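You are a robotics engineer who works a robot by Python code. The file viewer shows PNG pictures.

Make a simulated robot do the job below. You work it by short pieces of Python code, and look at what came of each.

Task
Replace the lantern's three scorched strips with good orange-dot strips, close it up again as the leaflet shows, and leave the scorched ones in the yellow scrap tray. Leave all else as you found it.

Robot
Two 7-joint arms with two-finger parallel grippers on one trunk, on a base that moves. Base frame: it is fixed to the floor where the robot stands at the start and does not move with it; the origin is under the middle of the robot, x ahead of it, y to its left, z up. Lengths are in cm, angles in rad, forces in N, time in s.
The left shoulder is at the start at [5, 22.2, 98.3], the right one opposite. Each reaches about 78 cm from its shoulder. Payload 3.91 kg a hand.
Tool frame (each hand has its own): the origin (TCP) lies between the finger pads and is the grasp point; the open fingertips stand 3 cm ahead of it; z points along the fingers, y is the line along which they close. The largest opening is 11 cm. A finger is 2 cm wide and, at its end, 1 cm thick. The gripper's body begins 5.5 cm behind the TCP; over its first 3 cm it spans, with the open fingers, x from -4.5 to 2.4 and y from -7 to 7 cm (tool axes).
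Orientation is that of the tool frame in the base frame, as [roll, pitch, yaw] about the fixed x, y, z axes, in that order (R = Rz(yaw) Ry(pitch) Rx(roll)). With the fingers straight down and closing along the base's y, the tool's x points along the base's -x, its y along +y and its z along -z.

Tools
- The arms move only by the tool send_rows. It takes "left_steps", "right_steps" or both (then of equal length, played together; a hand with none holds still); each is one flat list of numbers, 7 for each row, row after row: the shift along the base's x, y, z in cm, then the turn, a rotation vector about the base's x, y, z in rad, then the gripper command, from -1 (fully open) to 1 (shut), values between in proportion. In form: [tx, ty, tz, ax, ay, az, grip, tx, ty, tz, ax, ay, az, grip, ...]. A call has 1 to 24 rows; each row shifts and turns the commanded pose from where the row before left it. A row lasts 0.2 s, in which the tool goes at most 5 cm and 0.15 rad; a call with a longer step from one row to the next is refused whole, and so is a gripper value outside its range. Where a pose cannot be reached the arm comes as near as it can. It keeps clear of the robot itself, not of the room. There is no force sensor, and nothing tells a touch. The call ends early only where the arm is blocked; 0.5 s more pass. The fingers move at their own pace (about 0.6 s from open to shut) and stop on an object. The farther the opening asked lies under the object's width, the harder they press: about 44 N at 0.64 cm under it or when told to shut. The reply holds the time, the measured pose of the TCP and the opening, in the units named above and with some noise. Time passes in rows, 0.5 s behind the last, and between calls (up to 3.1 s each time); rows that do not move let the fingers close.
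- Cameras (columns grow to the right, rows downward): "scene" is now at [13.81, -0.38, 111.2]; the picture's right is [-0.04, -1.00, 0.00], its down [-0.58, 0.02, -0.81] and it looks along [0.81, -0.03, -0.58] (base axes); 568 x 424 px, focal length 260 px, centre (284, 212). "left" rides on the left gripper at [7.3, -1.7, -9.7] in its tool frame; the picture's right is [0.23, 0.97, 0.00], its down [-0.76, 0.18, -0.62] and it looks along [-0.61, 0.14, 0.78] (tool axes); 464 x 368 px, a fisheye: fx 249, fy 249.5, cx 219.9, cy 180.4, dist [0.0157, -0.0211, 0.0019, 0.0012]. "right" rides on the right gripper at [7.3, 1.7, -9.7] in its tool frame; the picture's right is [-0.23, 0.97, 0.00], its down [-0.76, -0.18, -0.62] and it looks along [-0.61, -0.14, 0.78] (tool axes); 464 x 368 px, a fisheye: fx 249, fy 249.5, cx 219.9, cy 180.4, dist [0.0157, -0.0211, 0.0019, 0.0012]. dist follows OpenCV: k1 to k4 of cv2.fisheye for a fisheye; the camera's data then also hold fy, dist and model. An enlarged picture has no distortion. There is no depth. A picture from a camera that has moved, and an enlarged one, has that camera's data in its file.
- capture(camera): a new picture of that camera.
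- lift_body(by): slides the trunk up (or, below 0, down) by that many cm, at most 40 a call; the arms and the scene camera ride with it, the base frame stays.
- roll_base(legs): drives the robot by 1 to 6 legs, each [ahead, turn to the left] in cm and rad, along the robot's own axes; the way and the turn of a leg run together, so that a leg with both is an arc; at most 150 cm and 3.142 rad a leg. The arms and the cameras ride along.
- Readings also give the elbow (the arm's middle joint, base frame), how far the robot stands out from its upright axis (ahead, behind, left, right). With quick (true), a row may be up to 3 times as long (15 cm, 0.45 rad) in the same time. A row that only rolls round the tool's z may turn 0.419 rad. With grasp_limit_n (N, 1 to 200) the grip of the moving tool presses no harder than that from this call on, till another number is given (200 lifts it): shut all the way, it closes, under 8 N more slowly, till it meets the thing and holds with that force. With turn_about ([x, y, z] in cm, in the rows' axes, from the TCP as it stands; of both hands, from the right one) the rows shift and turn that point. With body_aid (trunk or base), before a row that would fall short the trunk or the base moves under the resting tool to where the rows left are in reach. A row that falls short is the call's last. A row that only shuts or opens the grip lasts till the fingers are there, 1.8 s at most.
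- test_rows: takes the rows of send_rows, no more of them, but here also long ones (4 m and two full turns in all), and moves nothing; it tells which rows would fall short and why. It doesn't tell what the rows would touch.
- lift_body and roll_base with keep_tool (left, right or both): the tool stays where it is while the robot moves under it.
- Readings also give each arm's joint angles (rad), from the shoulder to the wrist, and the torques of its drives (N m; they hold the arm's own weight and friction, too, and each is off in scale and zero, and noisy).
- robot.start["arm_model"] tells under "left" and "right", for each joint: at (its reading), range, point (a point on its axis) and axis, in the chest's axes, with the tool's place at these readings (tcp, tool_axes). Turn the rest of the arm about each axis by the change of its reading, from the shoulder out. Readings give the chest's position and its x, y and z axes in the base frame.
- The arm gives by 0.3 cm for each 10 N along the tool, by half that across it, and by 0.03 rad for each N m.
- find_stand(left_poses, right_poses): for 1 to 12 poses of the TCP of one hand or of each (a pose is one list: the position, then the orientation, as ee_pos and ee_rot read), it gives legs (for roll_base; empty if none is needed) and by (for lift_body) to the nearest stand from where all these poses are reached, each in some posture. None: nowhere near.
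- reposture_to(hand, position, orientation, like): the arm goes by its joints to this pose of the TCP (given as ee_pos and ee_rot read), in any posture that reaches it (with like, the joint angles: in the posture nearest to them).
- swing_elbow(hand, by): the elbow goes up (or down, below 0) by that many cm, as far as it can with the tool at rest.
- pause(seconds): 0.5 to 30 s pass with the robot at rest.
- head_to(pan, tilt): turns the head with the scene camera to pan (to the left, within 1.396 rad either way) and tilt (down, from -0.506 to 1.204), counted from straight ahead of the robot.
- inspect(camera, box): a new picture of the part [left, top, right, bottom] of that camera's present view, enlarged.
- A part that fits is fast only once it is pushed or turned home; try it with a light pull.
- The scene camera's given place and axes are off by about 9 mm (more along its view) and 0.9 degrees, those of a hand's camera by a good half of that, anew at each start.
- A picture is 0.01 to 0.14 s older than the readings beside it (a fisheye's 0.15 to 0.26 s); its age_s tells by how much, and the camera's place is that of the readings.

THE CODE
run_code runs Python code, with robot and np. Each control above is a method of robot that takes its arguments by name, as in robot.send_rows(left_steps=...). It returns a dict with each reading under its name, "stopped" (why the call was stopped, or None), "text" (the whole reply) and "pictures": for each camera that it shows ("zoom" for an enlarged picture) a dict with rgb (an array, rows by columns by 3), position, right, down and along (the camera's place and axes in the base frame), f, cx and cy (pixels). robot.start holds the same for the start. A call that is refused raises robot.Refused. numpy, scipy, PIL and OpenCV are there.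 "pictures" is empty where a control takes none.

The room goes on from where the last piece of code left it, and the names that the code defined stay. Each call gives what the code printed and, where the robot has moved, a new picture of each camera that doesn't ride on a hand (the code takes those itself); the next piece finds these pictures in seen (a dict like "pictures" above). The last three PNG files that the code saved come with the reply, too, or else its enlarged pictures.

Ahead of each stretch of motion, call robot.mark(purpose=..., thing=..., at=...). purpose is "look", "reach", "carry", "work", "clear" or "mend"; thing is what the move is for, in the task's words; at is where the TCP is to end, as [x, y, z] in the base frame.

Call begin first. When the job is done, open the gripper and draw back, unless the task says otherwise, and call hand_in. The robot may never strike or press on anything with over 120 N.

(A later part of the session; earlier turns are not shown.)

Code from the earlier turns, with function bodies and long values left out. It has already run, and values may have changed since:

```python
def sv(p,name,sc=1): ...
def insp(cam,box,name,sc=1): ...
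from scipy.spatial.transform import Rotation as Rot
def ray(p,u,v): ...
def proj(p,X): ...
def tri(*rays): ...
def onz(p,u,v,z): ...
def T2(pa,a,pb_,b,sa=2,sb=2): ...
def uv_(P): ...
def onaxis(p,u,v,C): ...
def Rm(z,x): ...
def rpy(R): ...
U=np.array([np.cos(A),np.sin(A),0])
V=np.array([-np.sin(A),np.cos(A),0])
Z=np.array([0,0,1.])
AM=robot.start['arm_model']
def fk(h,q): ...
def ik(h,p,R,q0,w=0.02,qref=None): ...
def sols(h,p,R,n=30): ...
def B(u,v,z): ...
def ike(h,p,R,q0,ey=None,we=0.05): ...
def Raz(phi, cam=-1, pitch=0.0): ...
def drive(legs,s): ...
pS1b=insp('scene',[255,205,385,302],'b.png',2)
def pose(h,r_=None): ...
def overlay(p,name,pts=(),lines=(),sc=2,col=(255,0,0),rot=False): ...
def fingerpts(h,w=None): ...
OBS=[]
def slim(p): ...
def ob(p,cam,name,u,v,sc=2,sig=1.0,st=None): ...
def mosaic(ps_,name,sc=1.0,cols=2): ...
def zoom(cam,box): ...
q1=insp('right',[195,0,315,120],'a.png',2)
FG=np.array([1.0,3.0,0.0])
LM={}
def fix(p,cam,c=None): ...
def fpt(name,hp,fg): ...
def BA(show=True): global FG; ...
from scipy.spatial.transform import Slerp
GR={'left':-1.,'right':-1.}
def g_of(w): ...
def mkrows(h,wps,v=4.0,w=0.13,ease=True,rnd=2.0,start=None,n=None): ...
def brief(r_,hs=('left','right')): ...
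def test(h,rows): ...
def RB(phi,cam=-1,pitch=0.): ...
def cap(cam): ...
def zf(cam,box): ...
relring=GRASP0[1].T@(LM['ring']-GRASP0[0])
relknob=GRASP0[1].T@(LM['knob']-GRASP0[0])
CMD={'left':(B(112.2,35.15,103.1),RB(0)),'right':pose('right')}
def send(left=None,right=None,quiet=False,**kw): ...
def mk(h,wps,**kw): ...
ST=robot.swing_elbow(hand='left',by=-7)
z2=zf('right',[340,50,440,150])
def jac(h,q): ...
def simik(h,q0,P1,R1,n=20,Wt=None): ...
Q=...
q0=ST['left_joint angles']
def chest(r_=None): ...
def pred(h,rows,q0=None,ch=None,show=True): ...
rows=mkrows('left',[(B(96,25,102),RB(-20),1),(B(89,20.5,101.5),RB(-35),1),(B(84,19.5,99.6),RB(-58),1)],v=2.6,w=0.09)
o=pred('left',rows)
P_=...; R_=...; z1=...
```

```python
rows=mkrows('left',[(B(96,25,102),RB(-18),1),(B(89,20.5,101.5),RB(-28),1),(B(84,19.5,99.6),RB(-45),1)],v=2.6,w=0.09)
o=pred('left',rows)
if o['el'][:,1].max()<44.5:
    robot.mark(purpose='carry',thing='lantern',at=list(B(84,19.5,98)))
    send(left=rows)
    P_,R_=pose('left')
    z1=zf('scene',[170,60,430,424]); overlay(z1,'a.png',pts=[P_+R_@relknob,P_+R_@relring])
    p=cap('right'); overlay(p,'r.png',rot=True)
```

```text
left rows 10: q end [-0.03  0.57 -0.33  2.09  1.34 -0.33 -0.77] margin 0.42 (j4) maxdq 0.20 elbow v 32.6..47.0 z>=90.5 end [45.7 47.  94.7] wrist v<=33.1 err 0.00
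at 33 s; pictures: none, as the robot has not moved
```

```python
cands={
'late':[(B(94,22,103),RB(-12),1),(B(85,19.5,103),RB(-12),1),(B(84,19.5,102),RB(-55),1),(B(84,19.5,99.6),RB(-58),1)],
'early':[(B(96,25,102.5),RB(-45),1),(B(89,20.5,102),RB(-58),1),(B(84,19.5,99.6),RB(-58),1)],
'noturn':[(B(95,23,102.5),RB(-17),1),(B(84,19.5,101.5),RB(-17),1),(B(84,19.5,99.6),RB(-17),1)],
'30':[(B(94,22,103),RB(-17),1),(B(86,19.5,102),RB(-30),1),(B(85,19.5,99.6),RB(-30),1)],
'high':[(B(95,23,106),RB(-17),1),(B(86,19.5,106),RB(-45),1),(B(84,19.5,99.6),RB(-58),1)]}
for k,w_ in cands.items(): print(k,end=' '); pred('left',mkrows('left',w_,v=2.6,w=0.09))
print(brief(ST,('left',)))
```

```text
late left rows 17: q end [ 0.05  0.57 -0.28  1.97  1.8  -0.6  -1.16] margin 0.13 (j2) maxdq 0.25 elbow v 23.0..48.4 z>=90.5 end [47.8 47.1 94.9] wrist v<=35.8 err 0.00
early left rows 13: q end [ 0.02  0.48 -0.2   1.97  1.71 -0.7  -1.13] margin 0.54 (j2) maxdq 0.20 elbow v 35.6..44.8 z>=91.6 end [47.2 44.7 93.5] wrist v<=38.4 err 0.00
noturn left rows 9: q end [-0.28 -0.11 -0.18  2.21  0.37 -0.42 -0.5 ] margin 0.26 (j2) maxdq 0.09 elbow v 27.0..33.3 z>=90.5 end [38.3 27.8 91.2] wrist v<=32.3 err 0.00
30 left rows 9: q end [-0.16  0.19 -0.2   2.15  0.73 -0.44 -0.53] margin 0.33 (j2) maxdq 0.08 elbow v 29.3..36.5 z>=90.3 end [42.1 36.5 90.8] wrist v<=32.4 err 0.00
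high left rows 13: q end [ 0.01  0.41 -0.14  1.97  1.66 -0.77 -1.12] margin 0.34 (j2) maxdq 0.22 elbow v 29.6..43.1 z>=90.9 end [46.8 43.  92.7] wrist v<=35.8 err 0.00
t 32.5 stopped None
 left uvz [ 97.742  27.719 100.63 ] z-axis [ 0.956 -0.289 -0.042] x-axis [-0.043  0.003 -0.999] w 8.65 q [ 0.2   0.09 -0.02  1.8   0.62 -0.53 -0.46] tq [25.56 -1.51  4.14 20.07  1.49  5.94  0.23] elbow [52.4 34.2 91.5]
at 33 s; pictures: none, as the robot has not moved
```

```python
for ph,pre in ((-58,[(B(95,23,106),RB(-17),1),(B(86,19.5,106),RB(-45),1),(B(84,19.5,99.6),RB(-58),1)]),(-45,[(B(95,23,106),RB(-17),1),(B(86,19.5,105),RB(-40),1),(B(84,19.5,99.6),RB(-45),1)]),(-30,cands['30'])):
    print(ph); o=pred('left',mkrows('left',pre,v=2.6,w=0.09))
    st=(B(84,19.5,98),RB(ph))
    o2=pred('left',mkrows('left',[(B(84,19.5,135),None,1)],start=st),q0=o['q'])
    o3=pred('left',mkrows('left',[(B(100,24,132),RB(-10),1),(B(106,33,110),RB(0),1),(B(106,35,88),RB(0),1)],start=(B(84,19.5,135),RB(ph))),q0=o2['q'])
```

```text
-58
left rows 13: q end [ 0.01  0.41 -0.14  1.97  1.66 -0.77 -1.12] margin 0.34 (j2) maxdq 0.22 elbow v 29.6..43.1 z>=90.9 end [46.8 43.  92.7] wrist v<=35.8 err 0.00
left rows 11: q end [ 1.11  0.54 -0.21  2.05  1.37 -1.17  0.12] margin 0.28 (j4) maxdq 0.18 elbow v 43.7..47.1 z>=93.0 end [ 68.7  46.3 110.3] wrist v<=35.8 err 0.00
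left rows 20: q end [ 0.41  0.06  0.04  1.09 -0.69  0.09  0.72] margin 0.46 (j2) maxdq 0.17 elbow v 33.3..46.4 z>=93.6 end [58.5 33.3 93.7] wrist v<=35.4 err 0.00
-45
left rows 11: q end [-0.08  0.41 -0.21  2.09  1.33 -0.49 -0.87] margin 0.33 (j4) maxdq 0.17 elbow v 29.8..43.0 z>=90.8 end [44.4 43.  92.6] wrist v<=33.1 err 0.00
left rows 11: q end [ 1.1   0.32 -0.12  2.18  0.98 -1.43  0.25] margin 0.14 (j4) maxdq 0.19 elbow v 40.6..42.9 z>=92.4 end [ 70.8  40.6 108.8] wrist v<=33.1 err 0.00
left rows 18: q end [ 0.41  0.08 -0.    1.09 -0.38  0.08  0.45] margin 0.36 (j4) maxdq 0.16 elbow v 33.9..40.6 z>=93.7 end [58.4 33.9 93.7] wrist v<=35.1 err 0.00
-30
left rows 9: q end [-0.16  0.19 -0.2   2.15  0.73 -0.44 -0.53] margin 0.33 (j2) maxdq 0.08 elbow v 29.3..36.5 z>=90.3 end [42.1 36.5 90.8] wrist v<=32.4 err 0.00
left rows 11: q end [ 1.09 -0.08 -0.05  2.24  0.44 -1.74  0.09] margin 0.07 (j4) maxdq 0.16 elbow v 29.1..35.5 z>=90.4 end [ 72.   29.1 108. ] wrist v<=29.1 err 0.00
left rows 18: q end [ 0.46  0.11 -0.06  1.03  0.1   0.09  0.03] margin 0.31 (j4) maxdq 0.14 elbow v 29.5..34.7 z>=94.1 end [59.5 34.7 94.4] wrist v<=35.1 err 0.00
at 33 s; pictures: none, as the robot has not moved
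```

```python
rows=mkrows('left',[(B(95,23,106),RB(-17),1),(B(86,19.5,105),RB(-40),1),(B(84,19.5,99.6),RB(-45),1)],v=2.4,w=0.08)
o=pred('left',rows)
if o['el'][:,1].max()<44.5:
    robot.mark(purpose='carry',thing='lantern',at=list(B(84,19.5,98)))
    send(left=rows)
    P_,R_=pose('left')
    z1=zf('scene',[170,60,430,424]); overlay(z1,'a.png',pts=[P_+R_@relknob,P_+R_@relring])
    p=cap('right'); overlay(p,'r.png',rot=True)
```

```text
left rows 12: q end [-0.08  0.41 -0.21  2.09  1.33 -0.5  -0.87] margin 0.33 (j2) maxdq 0.16 elbow v 29.3..43.0 z>=90.8 end [44.4 43.  92.6] wrist v<=33.1 err 0.00
t 36.0 stopped None
 left uvz [ 83.97   19.512 100.24 ] z-axis [ 0.711 -0.703  0.002] x-axis [ 0.005  0.002 -1.   ] w 8.65 q [-0.05  0.52 -0.29  2.1   1.32 -0.39 -0.78] tq [18.3  -2.18 10.29 17.9   1.77  4.65  0.26] elbow [44.9 45.7 94.1]
  meas-cmd left [0.122 0.066 0.67 ] [-6.059  2.719  5.144]
at 36 s; pictures: scene, a.png, r.png
```

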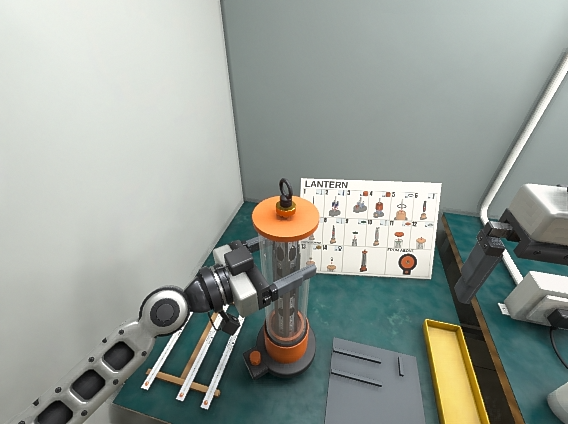

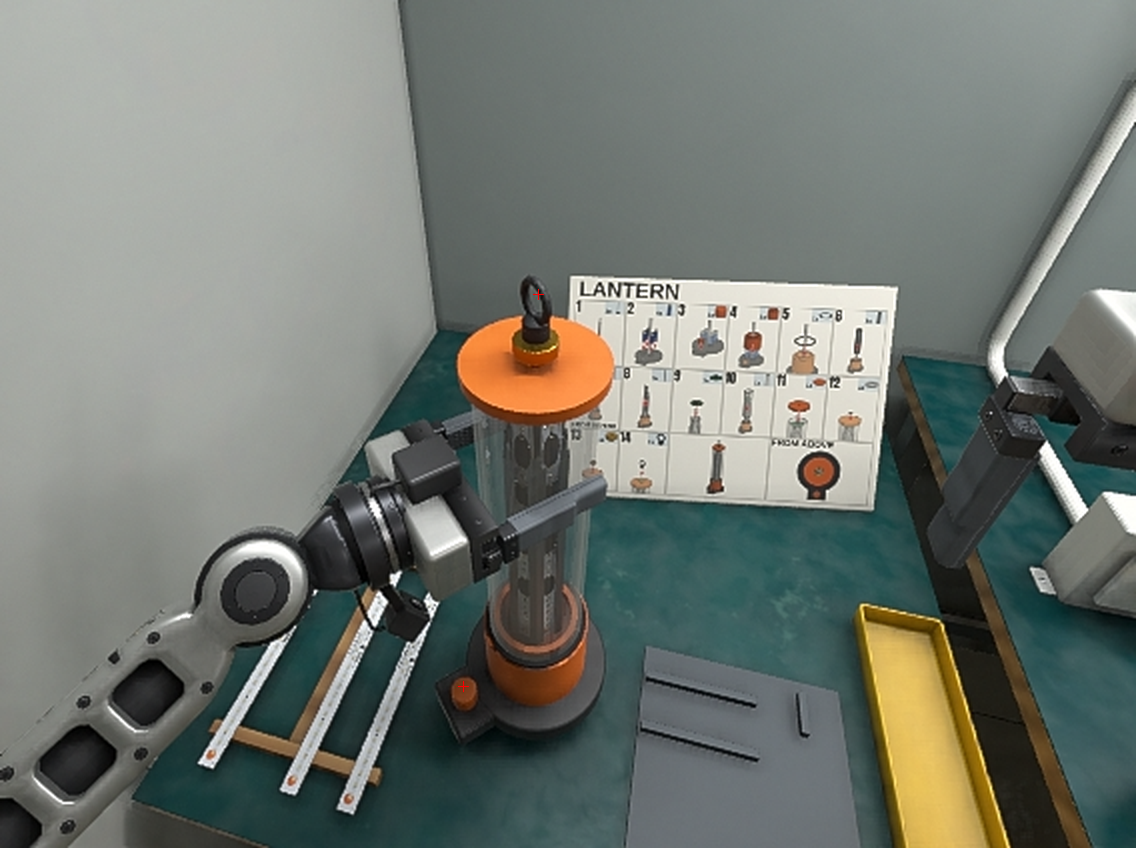

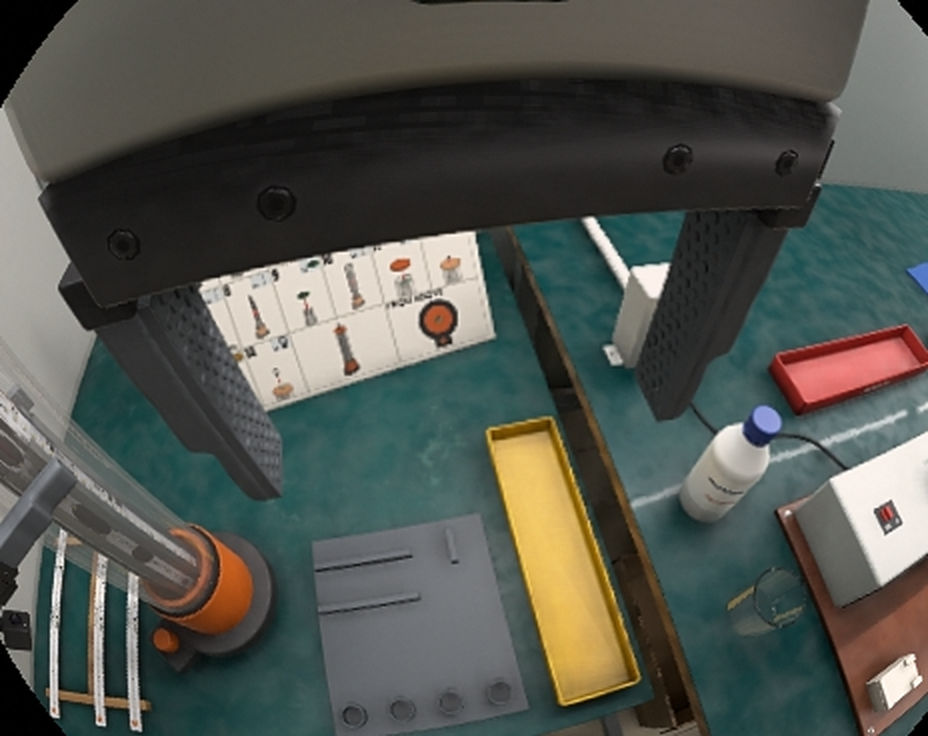

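```python
robot.mark(purpose='carry',thing='lantern',at=list(B(84,19.5,97.9)))
send(left=[[0,0,-1.0,0,0,0,1],[0,0,-.8,0,0,0,1],[0,0,-.5,0,0,0,1],[0,0,-.3,0,0,0,1],[0,0,-.15,0,0,0,1]])
z2=zf('right',[380,60,464,180]); overlay(z2,'b.png',rot=True)
z3=zf('left',[130,130,270,270]); overlay(z3,'c.png',rot=True)
z1=zf('scene',[240,175,335,246]); overlay(z1,'a.png')
```

```text
t 37.7 stopped None
 left uvz [83.994 19.589 97.94 ] z-axis [ 0.703 -0.711  0.007] x-axis [ 0.005 -0.004 -1.   ] w 8.65 q [-0.06  0.53 -0.32  2.03  1.51 -0.34 -1.  ] tq [14.87 -0.46  8.71 14.63  1.38  2.73  0.09] elbow [44.8 45.9 93.7]
  meas-cmd left [0.146 0.143 1.12 ] [-12.312   2.811  -5.881]
at 38 s; pictures: scene, b.png, c.png, a.png
```

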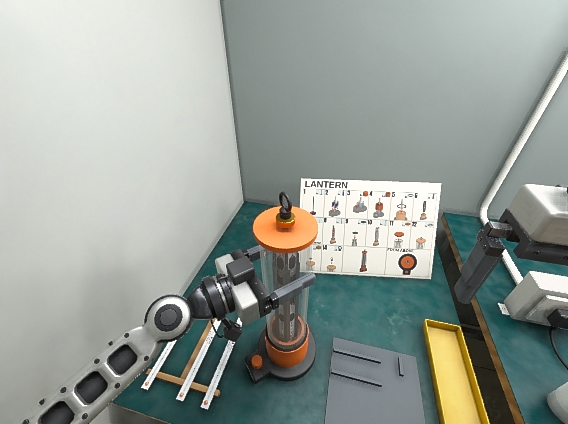

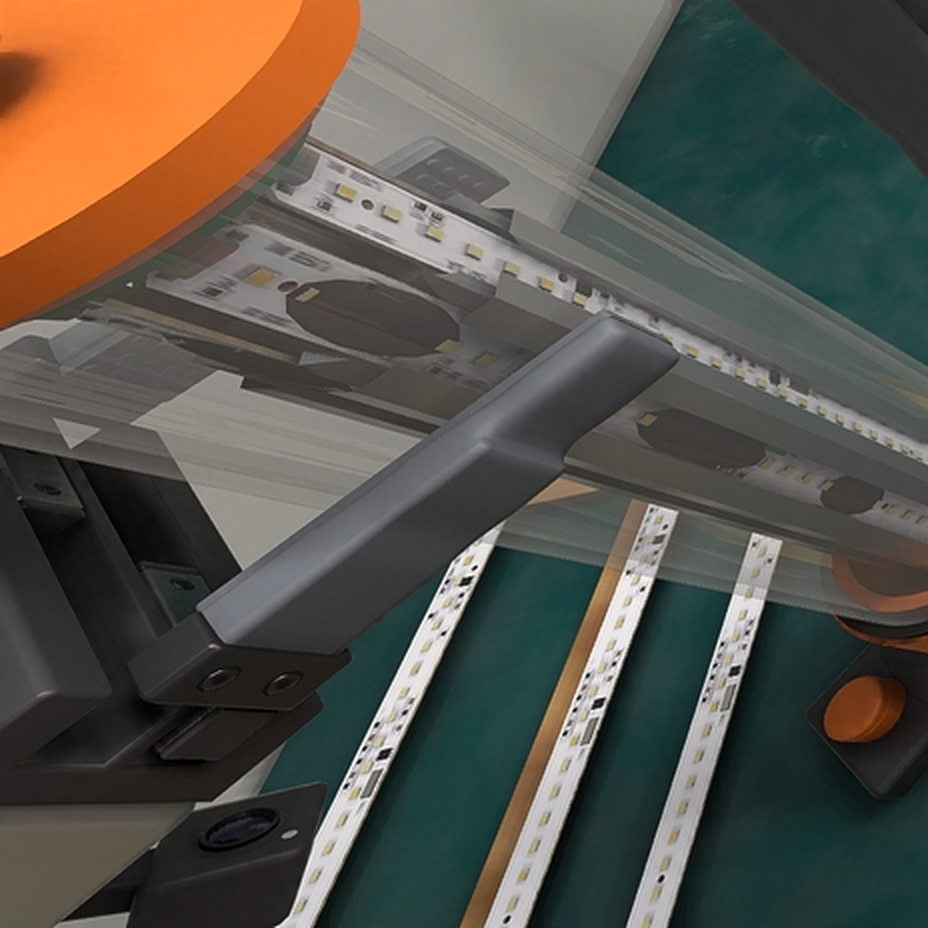

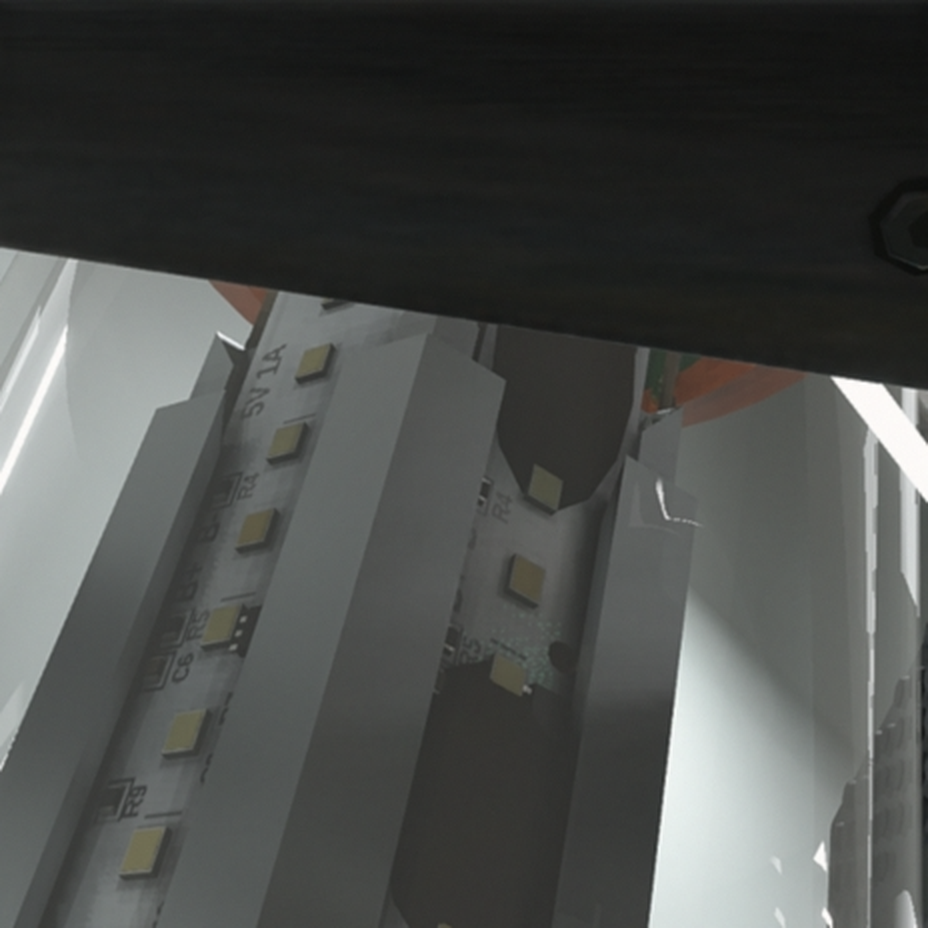

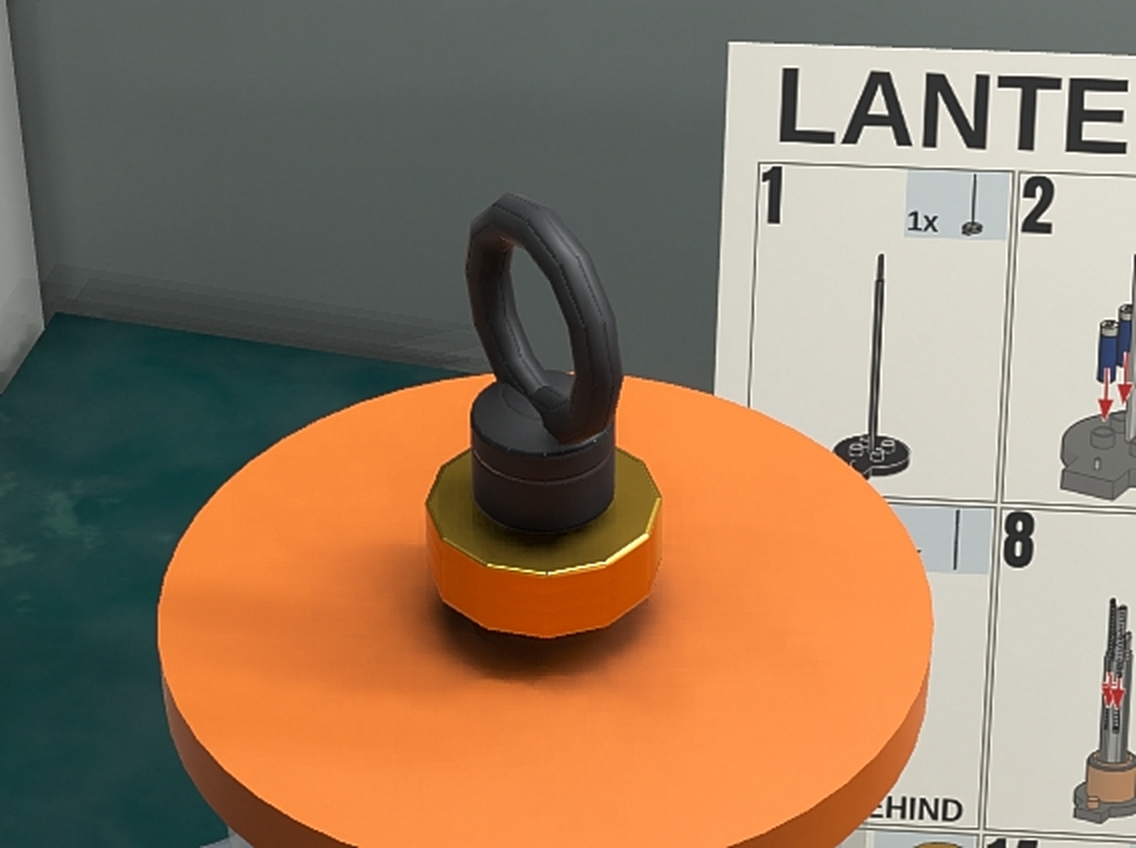

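```python
def circ(C,r_,n=48,ax=None): t=np.linspace(0,2*np.pi,n); return np.array(C)+r_*np.stack([np.cos(t),np.sin(t),0*t],1)
Xr,s_=onaxis(z1,545/2,317/2,P_:=pose('left')[0]+pose('left')[1][:,2]*0.6); print(uv_(Xr),uv_(P_))
z4=zf('right',[420,120,464,215]); overlay(z4,'b.png',pts=[Xr],rot=False)
for nm,a,w_ in [('nut top',(544,510),236),('cap top',(546,612),775),('eye base top',(542,412),143),('ring top',(510,193),0)]:
    X,s_=onaxis(z1,a[0]/2,a[1]/2,P_); print(nm,uv_(X),w_/2*s_)
def RD(psi):  # fingers down, tool x pointing to bench direction psi (deg, 0=+u, 90=+v)
    a=np.radians(psi); return Rm(-Z,U*np.cos(a)+V*np.sin(a))
def rollpath(h,P1,psi0,psi1,g,mid=None,**kw):
    n=int(abs(psi1-psi0)//80)+1; P0=CMD[h][0]
    return mk(h,[(P0+(P1-P0)*(k+1)/n,RD(psi0+(psi1-psi0)*(k+1)/n),GR[h]+(g-GR[h])*(k+1)/n) for k in range(n)],**kw)
CMD['right']=pose('right')
for psi in (225,45,-135):
    o=pred('right',mk('right',[(B(78,0,118),RD(180+(psi-180)/3),0),(B(81,10,119),RD(180+(psi-180)*2/3),0),(B(84.4,19.2,118),RD(psi),0),(B(84.4,19.2,113),None,0)]))
```

```text
[ 84.396  19.246 111.232] [84.416 19.162 97.944]
nut top [ 84.393  19.255 108.243] 3.0041271748796974
cap top [ 84.4    19.228 106.545] 10.121357356885747
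eye base top [ 84.387  19.281 109.796] 1.7770910814140712
ring top [ 84.291  19.648 113.017] 0.0
right rows 11: q end [ 1.65 -0.18 -1.23  1.06 -1.66  1.89 -2.69] margin -0.09 (j6) maxdq 0.22 elbow v -31.7..-4.9 z>=118.1 end [ 73.6  -6.  123.1] wrist v<=19.2 err 0.00
right rows 21: q end [ 1.71 -0.16 -1.34  1.06 -1.55  1.83  0.45] margin -0.05 (j6) maxdq 0.16 elbow v -32.4..-5.4 z>=117.9 end [ 73.4  -6.3 124.7] wrist v<=19.3 err 0.00
right rows 45: q end [ 1.84 -0.14 -1.54  1.06 -1.33  1.69  3.58] margin -0.58 (j7) maxdq 0.14 elbow v -32.8..-6.0 z>=117.7 end [ 72.8  -6.9 128.1] wrist v<=19.2 err 0.00
at 38 s; pictures: b.png
```

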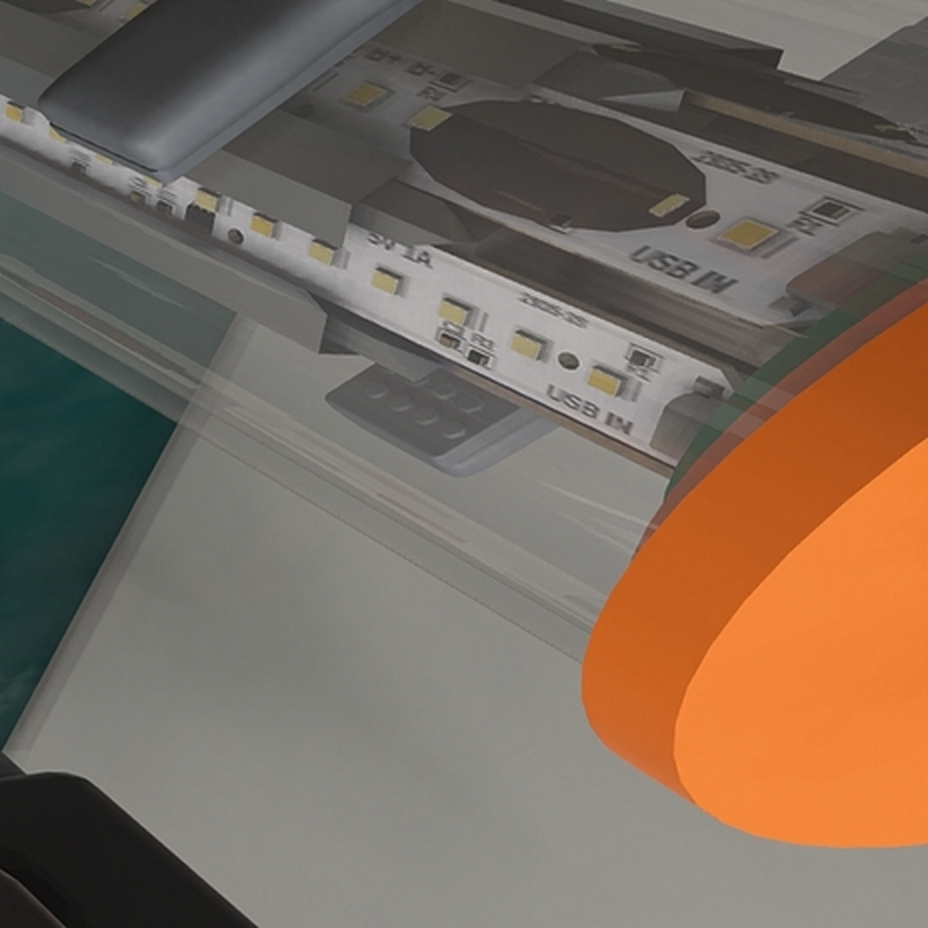

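```python
rows=mk('right',[(B(78,-1,116),RD(135),-0.4),(B(81.5,10,118),RD(90),0),(B(84.4,19.2,117.5),RD(45),g_of(3))],w=0.145)
pred('right',rows); print(test('right',rows))
robot.mark(purpose='reach',thing='ring nut',at=list(B(84.4,19.2,113.1)))
send(right=rows,left=[[0,0,-.15,0,0,0,1],[0,0,-.15,0,0,0,1]])
z4=zf('right',[160,100,300,240]); overlay(z4,'b.png',pts=[Xr],lines=[circ(B(84.4,19.24,106.55),5.06),circ(B(84.4,19.24,108.24),1.5)],rot=False)
z1=zf('scene',[240,165,335,236]); overlay(z1,'a.png',pts=fingerpts('right'))
```

```text
right rows 18: q end [ 1.79 -0.2  -1.27  0.96 -1.54  1.91  0.41] margin -0.04 (j6) maxdq 0.17 elbow v -32.4..-5.3 z>=117.8 end [ 72.7  -5.3 127. ] wrist v<=19.3 err 0.00
every row is in reach
t 42.7 stopped None
 left uvz [84.124 19.464 97.97 ] z-axis [ 0.707 -0.707  0.01 ] x-axis [ 0.007 -0.006 -1.   ] w 8.65 q [-0.06  0.52 -0.32  2.02  1.52 -0.34 -1.01] tq [11.8   0.67  7.8  12.22  0.93  2.03  0.06] elbow [44.8 45.8 94.2]
 right uvz [ 84.11   19.111 117.54 ] z-axis [-0.002 -0.004 -1.   ] x-axis [ 0.704  0.71  -0.004] w 2.98 q [ 1.98 -0.17 -1.59  0.97 -1.19  1.72  0.38] tq [ 8.86  2.43  6.63 -1.01  0.08  0.03 -0.02] elbow [ 71.2  -6.1 131.6]
  meas-cmd left [0.276 0.017 1.45 ] [-14.645   0.807   0.101]
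  meas-cmd right [-0.29  -0.089  0.04 ] [-3.959  1.693  4.605]
at 43 s; pictures: scene, b.png, a.png
```

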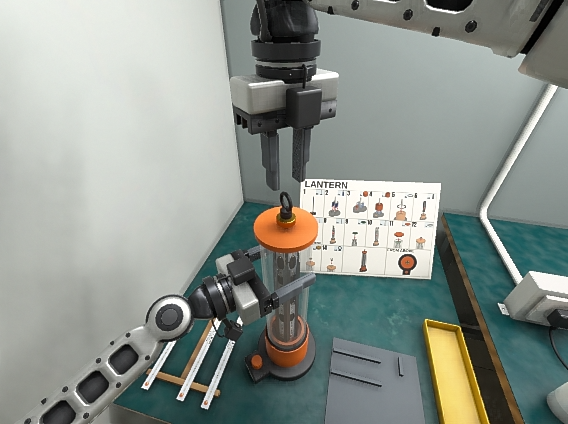

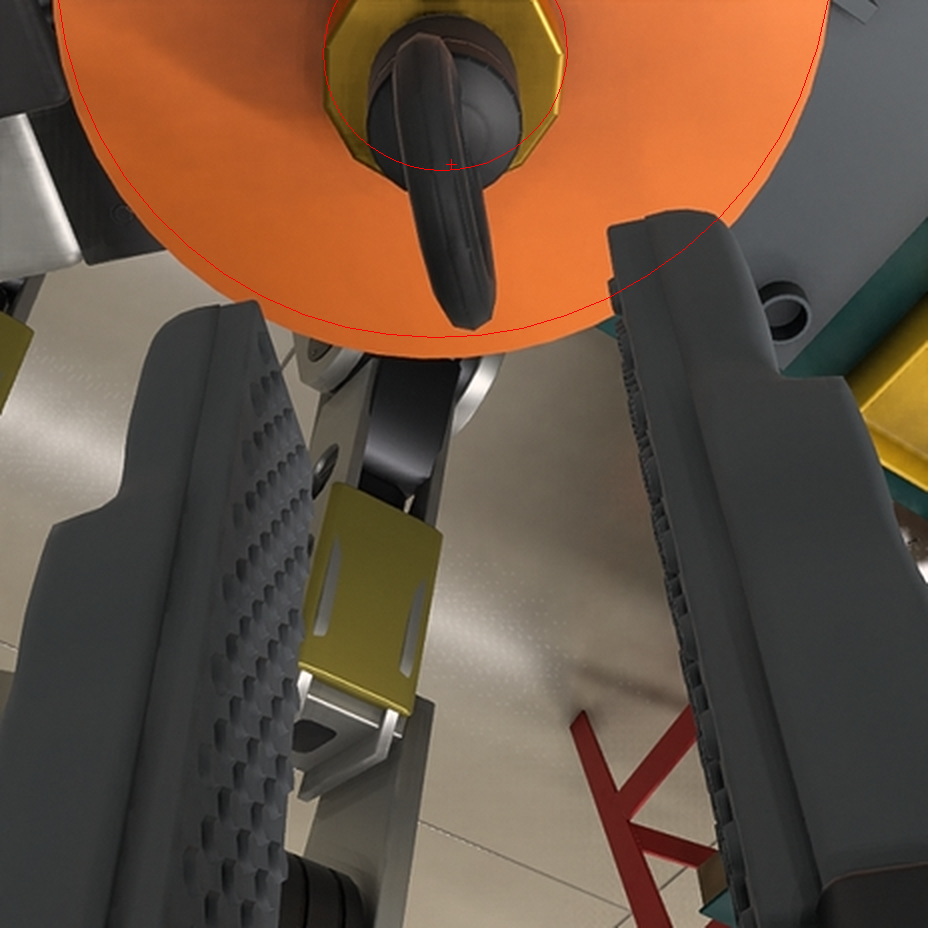

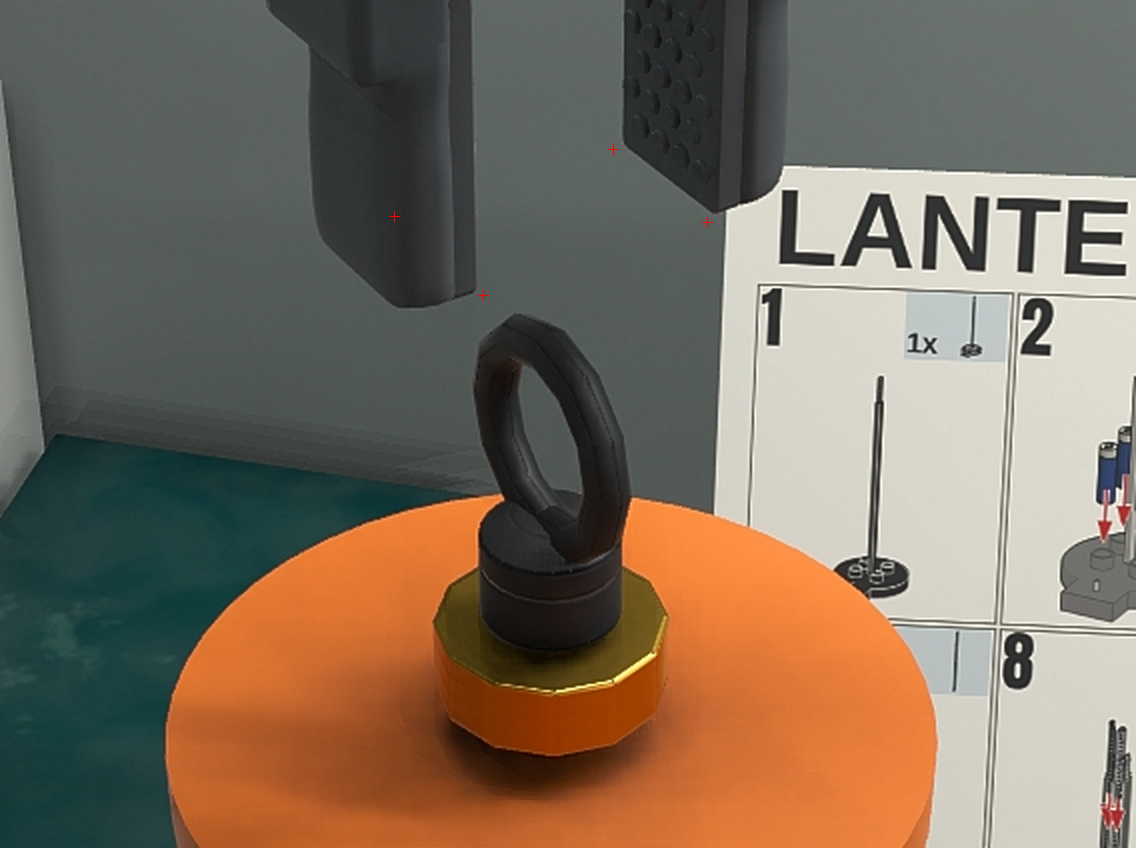

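```python
def obz(p,name,u,v,sc=2,sig=1.0): ob(p['raw'],p['cam'],name,u,v,sc,sig)
obz(z1,'R:+-',623,143);obz(z1,'R:--',718,212);obz(z1,'R:-+',476,291)
obz(z4,'R:+-',258,300);obz(z4,'R:++',608,227);obz(z4,'R:--',313,462)
print({k:np.round(proj(z1,fpt('R:'+k,(*pose('right'),ST['right_grip_width']),FG))*2) for k in ('++','+-','-+','--')})
z5=zf('right',[190,70,270,150]); overlay(z5,'b.png',lines=[circ(B(84.4,19.24,108.24),1.5,13)])
print(z5['raw']['position'],pose('right')[0]+pose('right')[1]@[7.3,1.7,-9.7])
c,C=chest(); print(c+C@fk('right',ST['right_joint angles'])[0],pose('right')[0],C)
```

```text
{'++': array([621., 135.]), '+-': array([388., 207.]), '-+': array([713., 207.]), '--': array([475., 284.])}
[ 84.88  39.   127.43] [ 84.868  38.961 127.213]
[ 79.343  33.94  117.575] [ 79.33  33.86 117.54] [[ 0.984 -0.18   0.002]
 [ 0.18   0.984  0.   ]
 [-0.002  0.     1.   ]]
at 43 s; pictures: b.png
```

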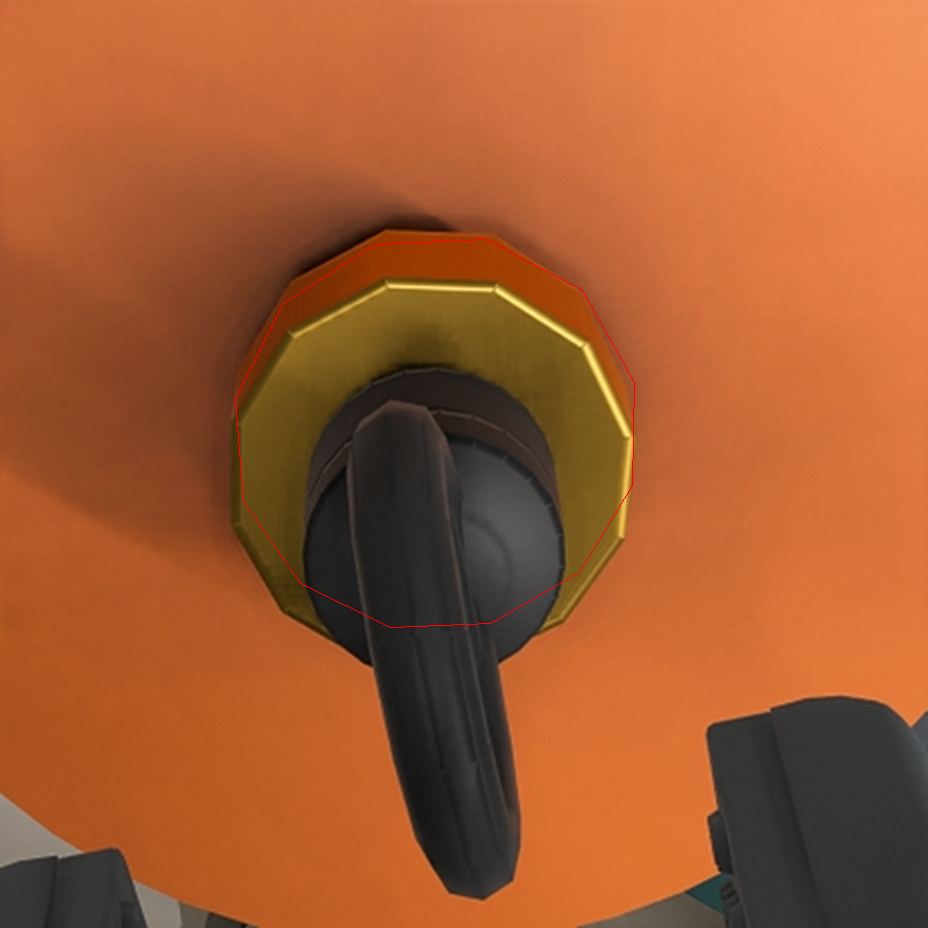

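```python
del OBS[-6:-3]
obz(z1,'R:++',623,143);obz(z1,'R:-+',718,212);obz(z1,'R:--',476,291)
obz(z1,'nut1',550.5,622);obz(z5,'nut1',430.5,480)
obz(z1,'lfTL',731,166) if False else None
BA()
print(uv_(LM['nut1']))
z1=fix(z1['raw']|{'rgb':z1['rgb']},'scene')|{'raw':z1['raw'],'cam':'scene'}
for nm,a,w_ in [('ring',(551,437),0),('nut top',(550.5,622),235),('cap top',(552,735),770),('eye base top',(549,532),143),('ring top',(517,313),0)]:
    X,s_=onaxis(z1,a[0]/2,a[1]/2,LM['nut1']); print(nm,uv_(X),w_/2*s_)
```

```text
scene [-0.14  -0.792  1.045] [4.132 4.775 5.958]
left [ 0.381  0.131 -0.784] [0.939 2.244 4.84 ]
right [-0.464 -0.485  0.382] [ 0.369 -6.39  -2.542]
FG [0.98  2.871 0.103]
rms cm 0.06564335859715725
[('l', 'ring', 0.25), ('s', 'lfTR', 0.12), ('l', 'lfTR', 0.22), ('l', 'lfTL', 0.13), ('s', 'knob', 0.16), ('r', 'R:--', 0.12)]
[ 84.256  19.171 108.581]
ring [ 84.26   19.152 111.432] 0.0
nut top [ 84.261  19.151 108.585] 2.9735618470207634
cap top [ 84.266  19.128 106.713] 10.023324194130423
eye base top [ 84.256  19.172 110.002] 1.7700395496869539
ring top [ 84.161  19.543 113.208] 0.0
at 43 s; pictures: none, as the robot has not moved
```

```python
AX=np.array([84.26,19.17])
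CMD['right']=(pose('right')[0],CMD['right'][1])
robot.mark(purpose='reach',thing='ring nut',at=list(B(*AX,113.3)))
send(right=mk('right',[(B(*AX,113.3),None,g_of(1.6))],v=2),left=[[0,0,-.2,0,0,0,1],[0,0,-.2,0,0,0,1]])
send(right=[[0,0,0,0,0,0,1]])
z1=zf('scene',[240,165,335,236]); overlay(z1,'a.png')
robot.mark(purpose='work',thing='unscrew ring nut',at=list(B(*AX,113.3)))
send(right=[[0,0,0,0,0,0.1,1],[0,0,0,0,0,0.15,1],[0,0,0.01,0,0,0.25,1]])
z2=zf('scene',[240,165,335,236]); overlay(z2,'b.png')
```

```text
t 44.2 stopped None
 left uvz [84.232 19.444 97.96 ] z-axis [ 0.709 -0.705  0.011] x-axis [ 0.008 -0.007 -1.   ] w 8.65 q [-0.05  0.52 -0.32  2.02  1.52 -0.34 -1.01] tq [ 8.31  2.26  6.77  8.03  0.45  1.35 -0.04] elbow [45.  46.  94.2]
 right uvz [ 84.381  19.204 113.39 ] z-axis [-0.    -0.003 -1.   ] x-axis [ 0.704  0.71  -0.002] w 1.66 q [ 1.9  -0.15 -1.63  1.05 -1.23  1.64  0.41] tq [ 8.21  1.46  6.99 -1.21  0.14  0.16 -0.11] elbow [ 72.1  -6.7 129.7]
  meas-cmd left [ 0.384 -0.002  1.84 ] [-15.42    0.136   3.096]
  meas-cmd right [0.121 0.034 0.09 ] [-2.541  0.282  4.603]
t 44.8 stopped None
 right uvz [ 84.383  19.102 113.23 ] z-axis [-0.    -0.003 -1.   ] x-axis [ 0.705  0.71  -0.002] w 0.53 q [ 1.9  -0.15 -1.63  1.05 -1.23  1.64  0.41] tq [ 8.78  0.46  6.83 -0.65  0.37  0.03 -0.11] elbow [ 71.9  -6.9 129.6]
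  meas-cmd right [ 0.123 -0.068 -0.07 ] [-2.541  0.283  3.603]
t 45.8 stopped None
 right uvz [ 84.326  19.122 113.23 ] z-axis [ 0.005 -0.009 -1.   ] x-axis [ 0.282  0.959 -0.007] w 0.53 q [ 1.88 -0.15 -1.6   1.05 -1.27  1.66 -0.08] tq [ 8.08  0.44  7.88  0.06  0.41 -0.16 -0.14] elbow [ 72.4  -6.8 129.4]
  meas-cmd right [ 0.066 -0.048 -0.08 ] [-8.855 -5.313 -0.372]
at 46 s; pictures: scene, a.png, b.png
```

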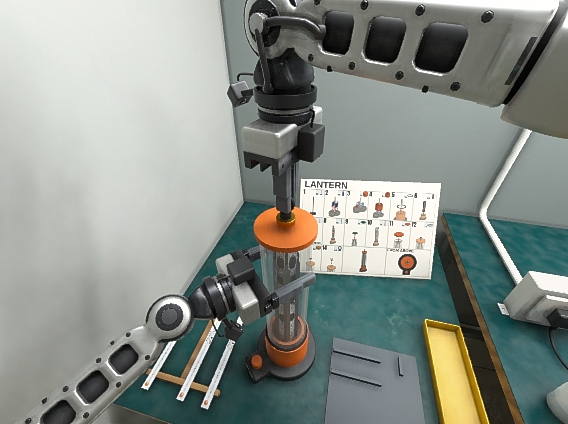

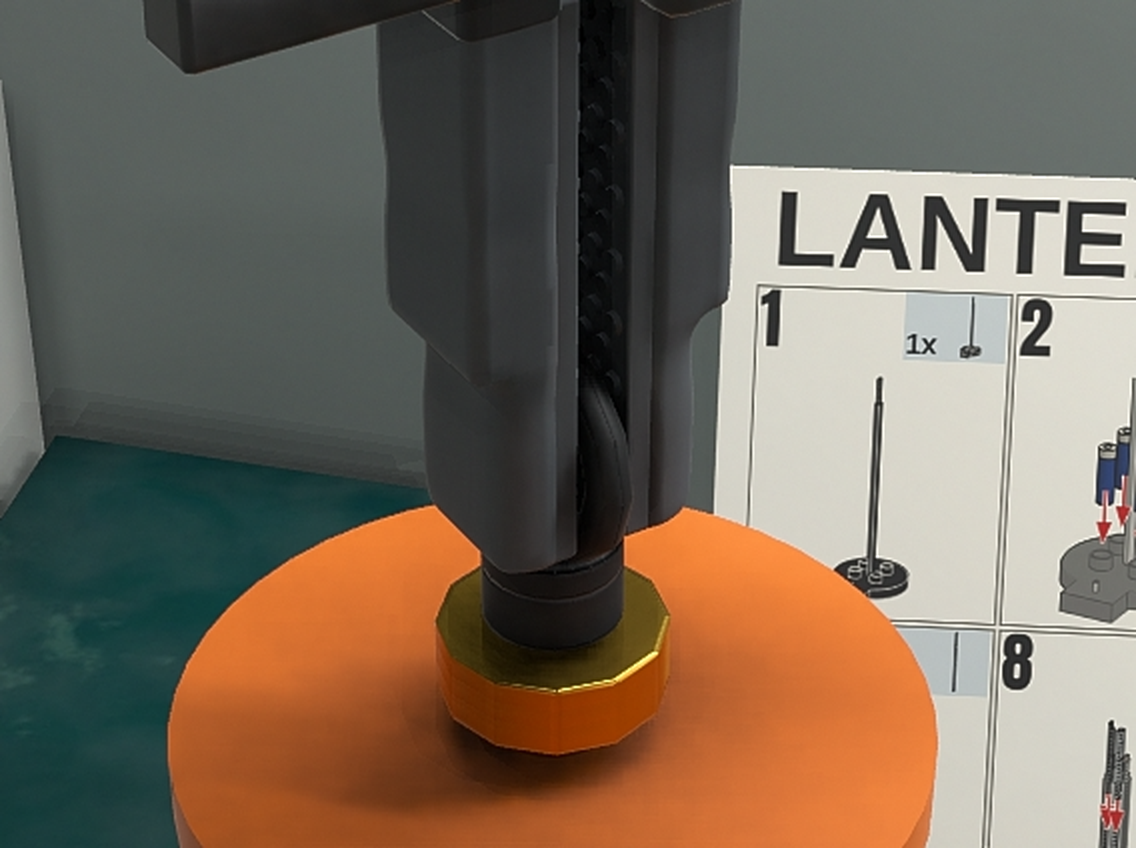

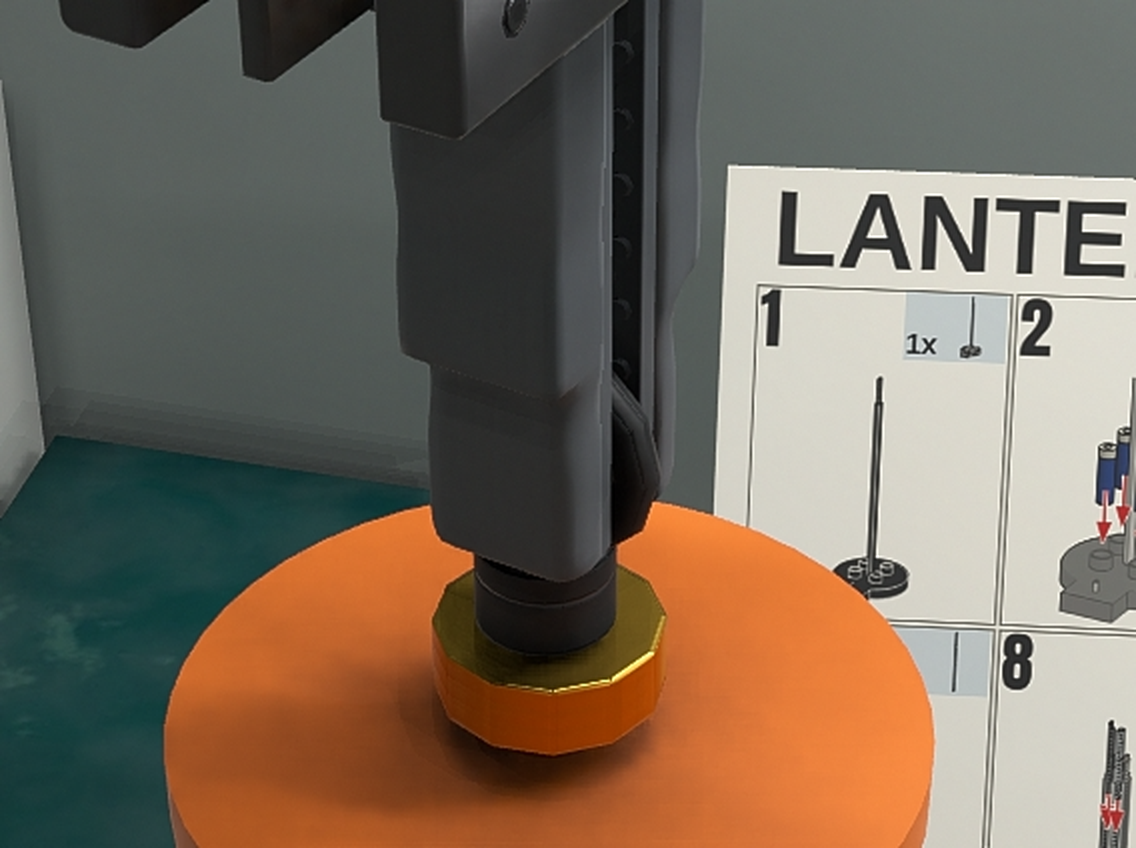

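```python
robot.mark(purpose='work',thing='take ring nut off',at=list(B(*AX,113.7)))
send(right=[[0,0,0.2,0,0,0,1],[0,0,0.2,0,0,0,1]])
z2=zf('scene',[240,165,335,236]); overlay(z2,'b.png')
```

```text
t 46.4 stopped None
 right uvz [ 84.148  19.205 113.75 ] z-axis [ 0.004 -0.001 -1.   ] x-axis [ 0.28  0.96 -0.  ] w 0.53 q [ 1.89 -0.14 -1.59  1.05 -1.27  1.67 -0.08] tq [ 8.88  0.41  8.49 -0.56  0.48 -0.1  -0.1 ] elbow [ 72.4  -6.8 129.4]
  meas-cmd right [-0.112  0.035  0.04 ] [-1.289 -4.408  1.602]
at 46 s; pictures: scene, b.png
```

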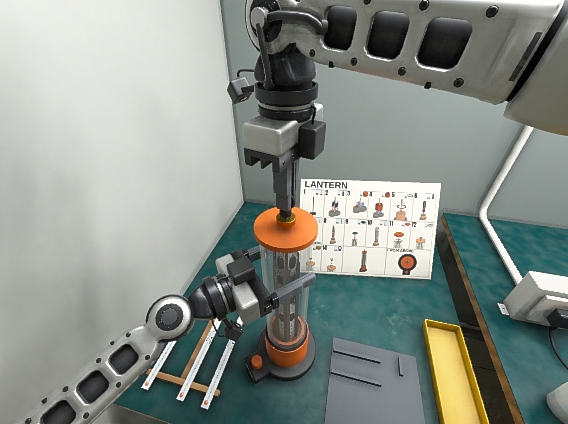

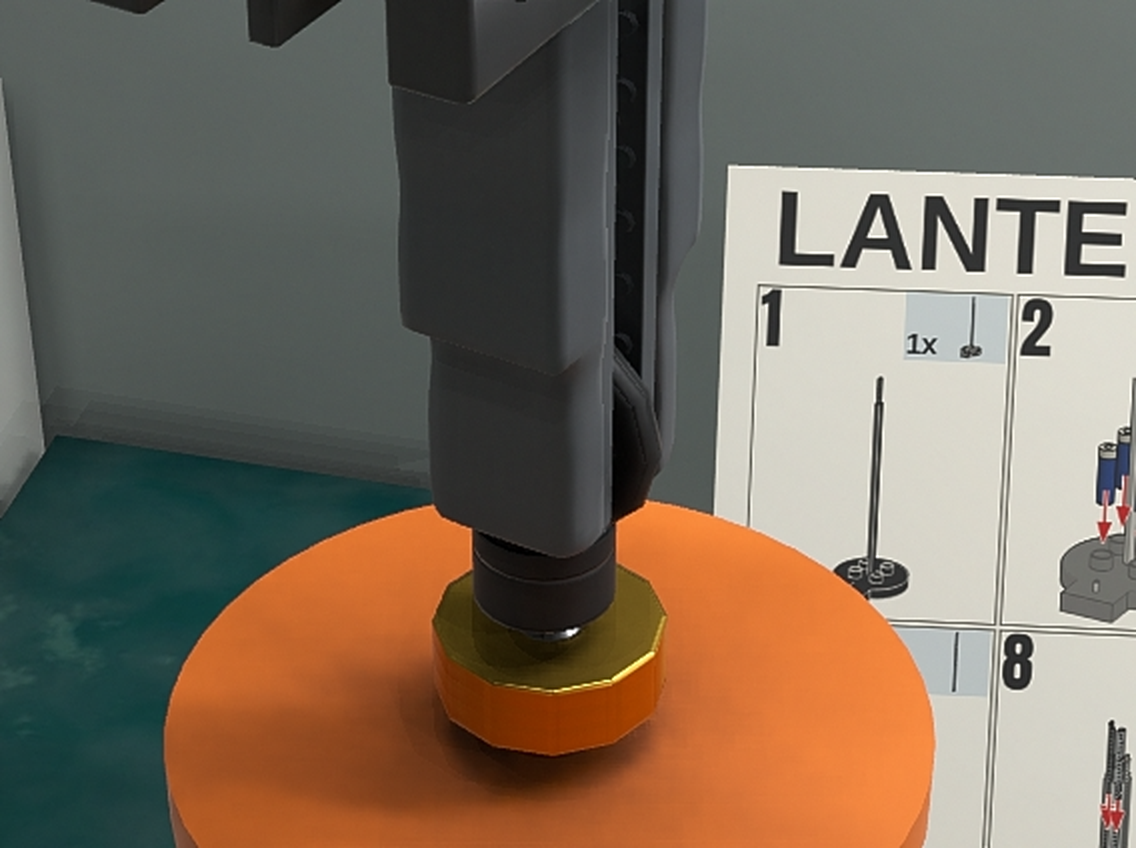

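```python
fq1=fix(q1,'right'); fS=fix(pS1b,'scene')
CUP=[]
for a,b in zip([(177,276),(333,231),(493,186),(659,139)],[(614,595),(477,589),(339,582),(204,575)]):
    X,e=tri(ray(fq1,a[0]/2,a[1]/2),ray(fS,b[0]/2,b[1]/2)); CUP.append(X); print(uv_(X),e)
X=CUP[1]; print('outer/inner dia',[np.linalg.norm(onz(fq1,(333-w_)/2,231/2,X[2])-onz(fq1,(333+w_)/2,231/2,X[2])) for w_ in (41,33)])
print({n:uv_(LM[n]) for n in ('plFL','plFR','plBL','plBR','bFL')})
robot.mark(purpose='carry',thing='ring nut to the parts plate',at=list(CUP[0]+[0,0,3.4]))
send(right=mk('right',[(B(*AX,116.2),None,1)],v=1.5))
z2=zf('scene',[240,155,335,226]); overlay(z2,'b.png')
z5=zf('right',[160,80,300,220]); overlay(z5,'c.png')
```

```text
[69.821 -9.385 67.709] [0.01, 0.01]
[69.83  -4.392 67.672] [0.01, 0.01]
[69.876  0.617 67.628] [0.01, 0.01]
[69.906  5.594 67.625] [0.0, 0.0]
outer/inner dia [np.float64(2.5604391158120094), np.float64(2.0608412237623086)]
{'plFL': array([67.539,  8.065, 66.389]), 'plFR': array([ 67.407, -11.864,  66.468]), 'plBL': array([90.528,  7.931, 66.257]), 'plBR': array([ 90.309, -11.99 ,  66.527]), 'bFL': array([64.838, 53.26 , 65.669])}
t 48.1 stopped None
 right uvz [ 84.476  19.166 116.07 ] z-axis [ 0.002  0.001 -1.   ] x-axis [0.28  0.96  0.001] w 0.53 q [ 1.93 -0.16 -1.57  0.99 -1.25  1.71 -0.1 ] tq [ 8.75  1.67  6.39 -0.98  0.    0.01 -0.14] elbow [ 71.7  -6.5 130.5]
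  meas-cmd right [ 0.216 -0.004 -0.13 ] [ 0.513 -1.809  1.601]
at 48 s; pictures: scene, b.png, c.png
```

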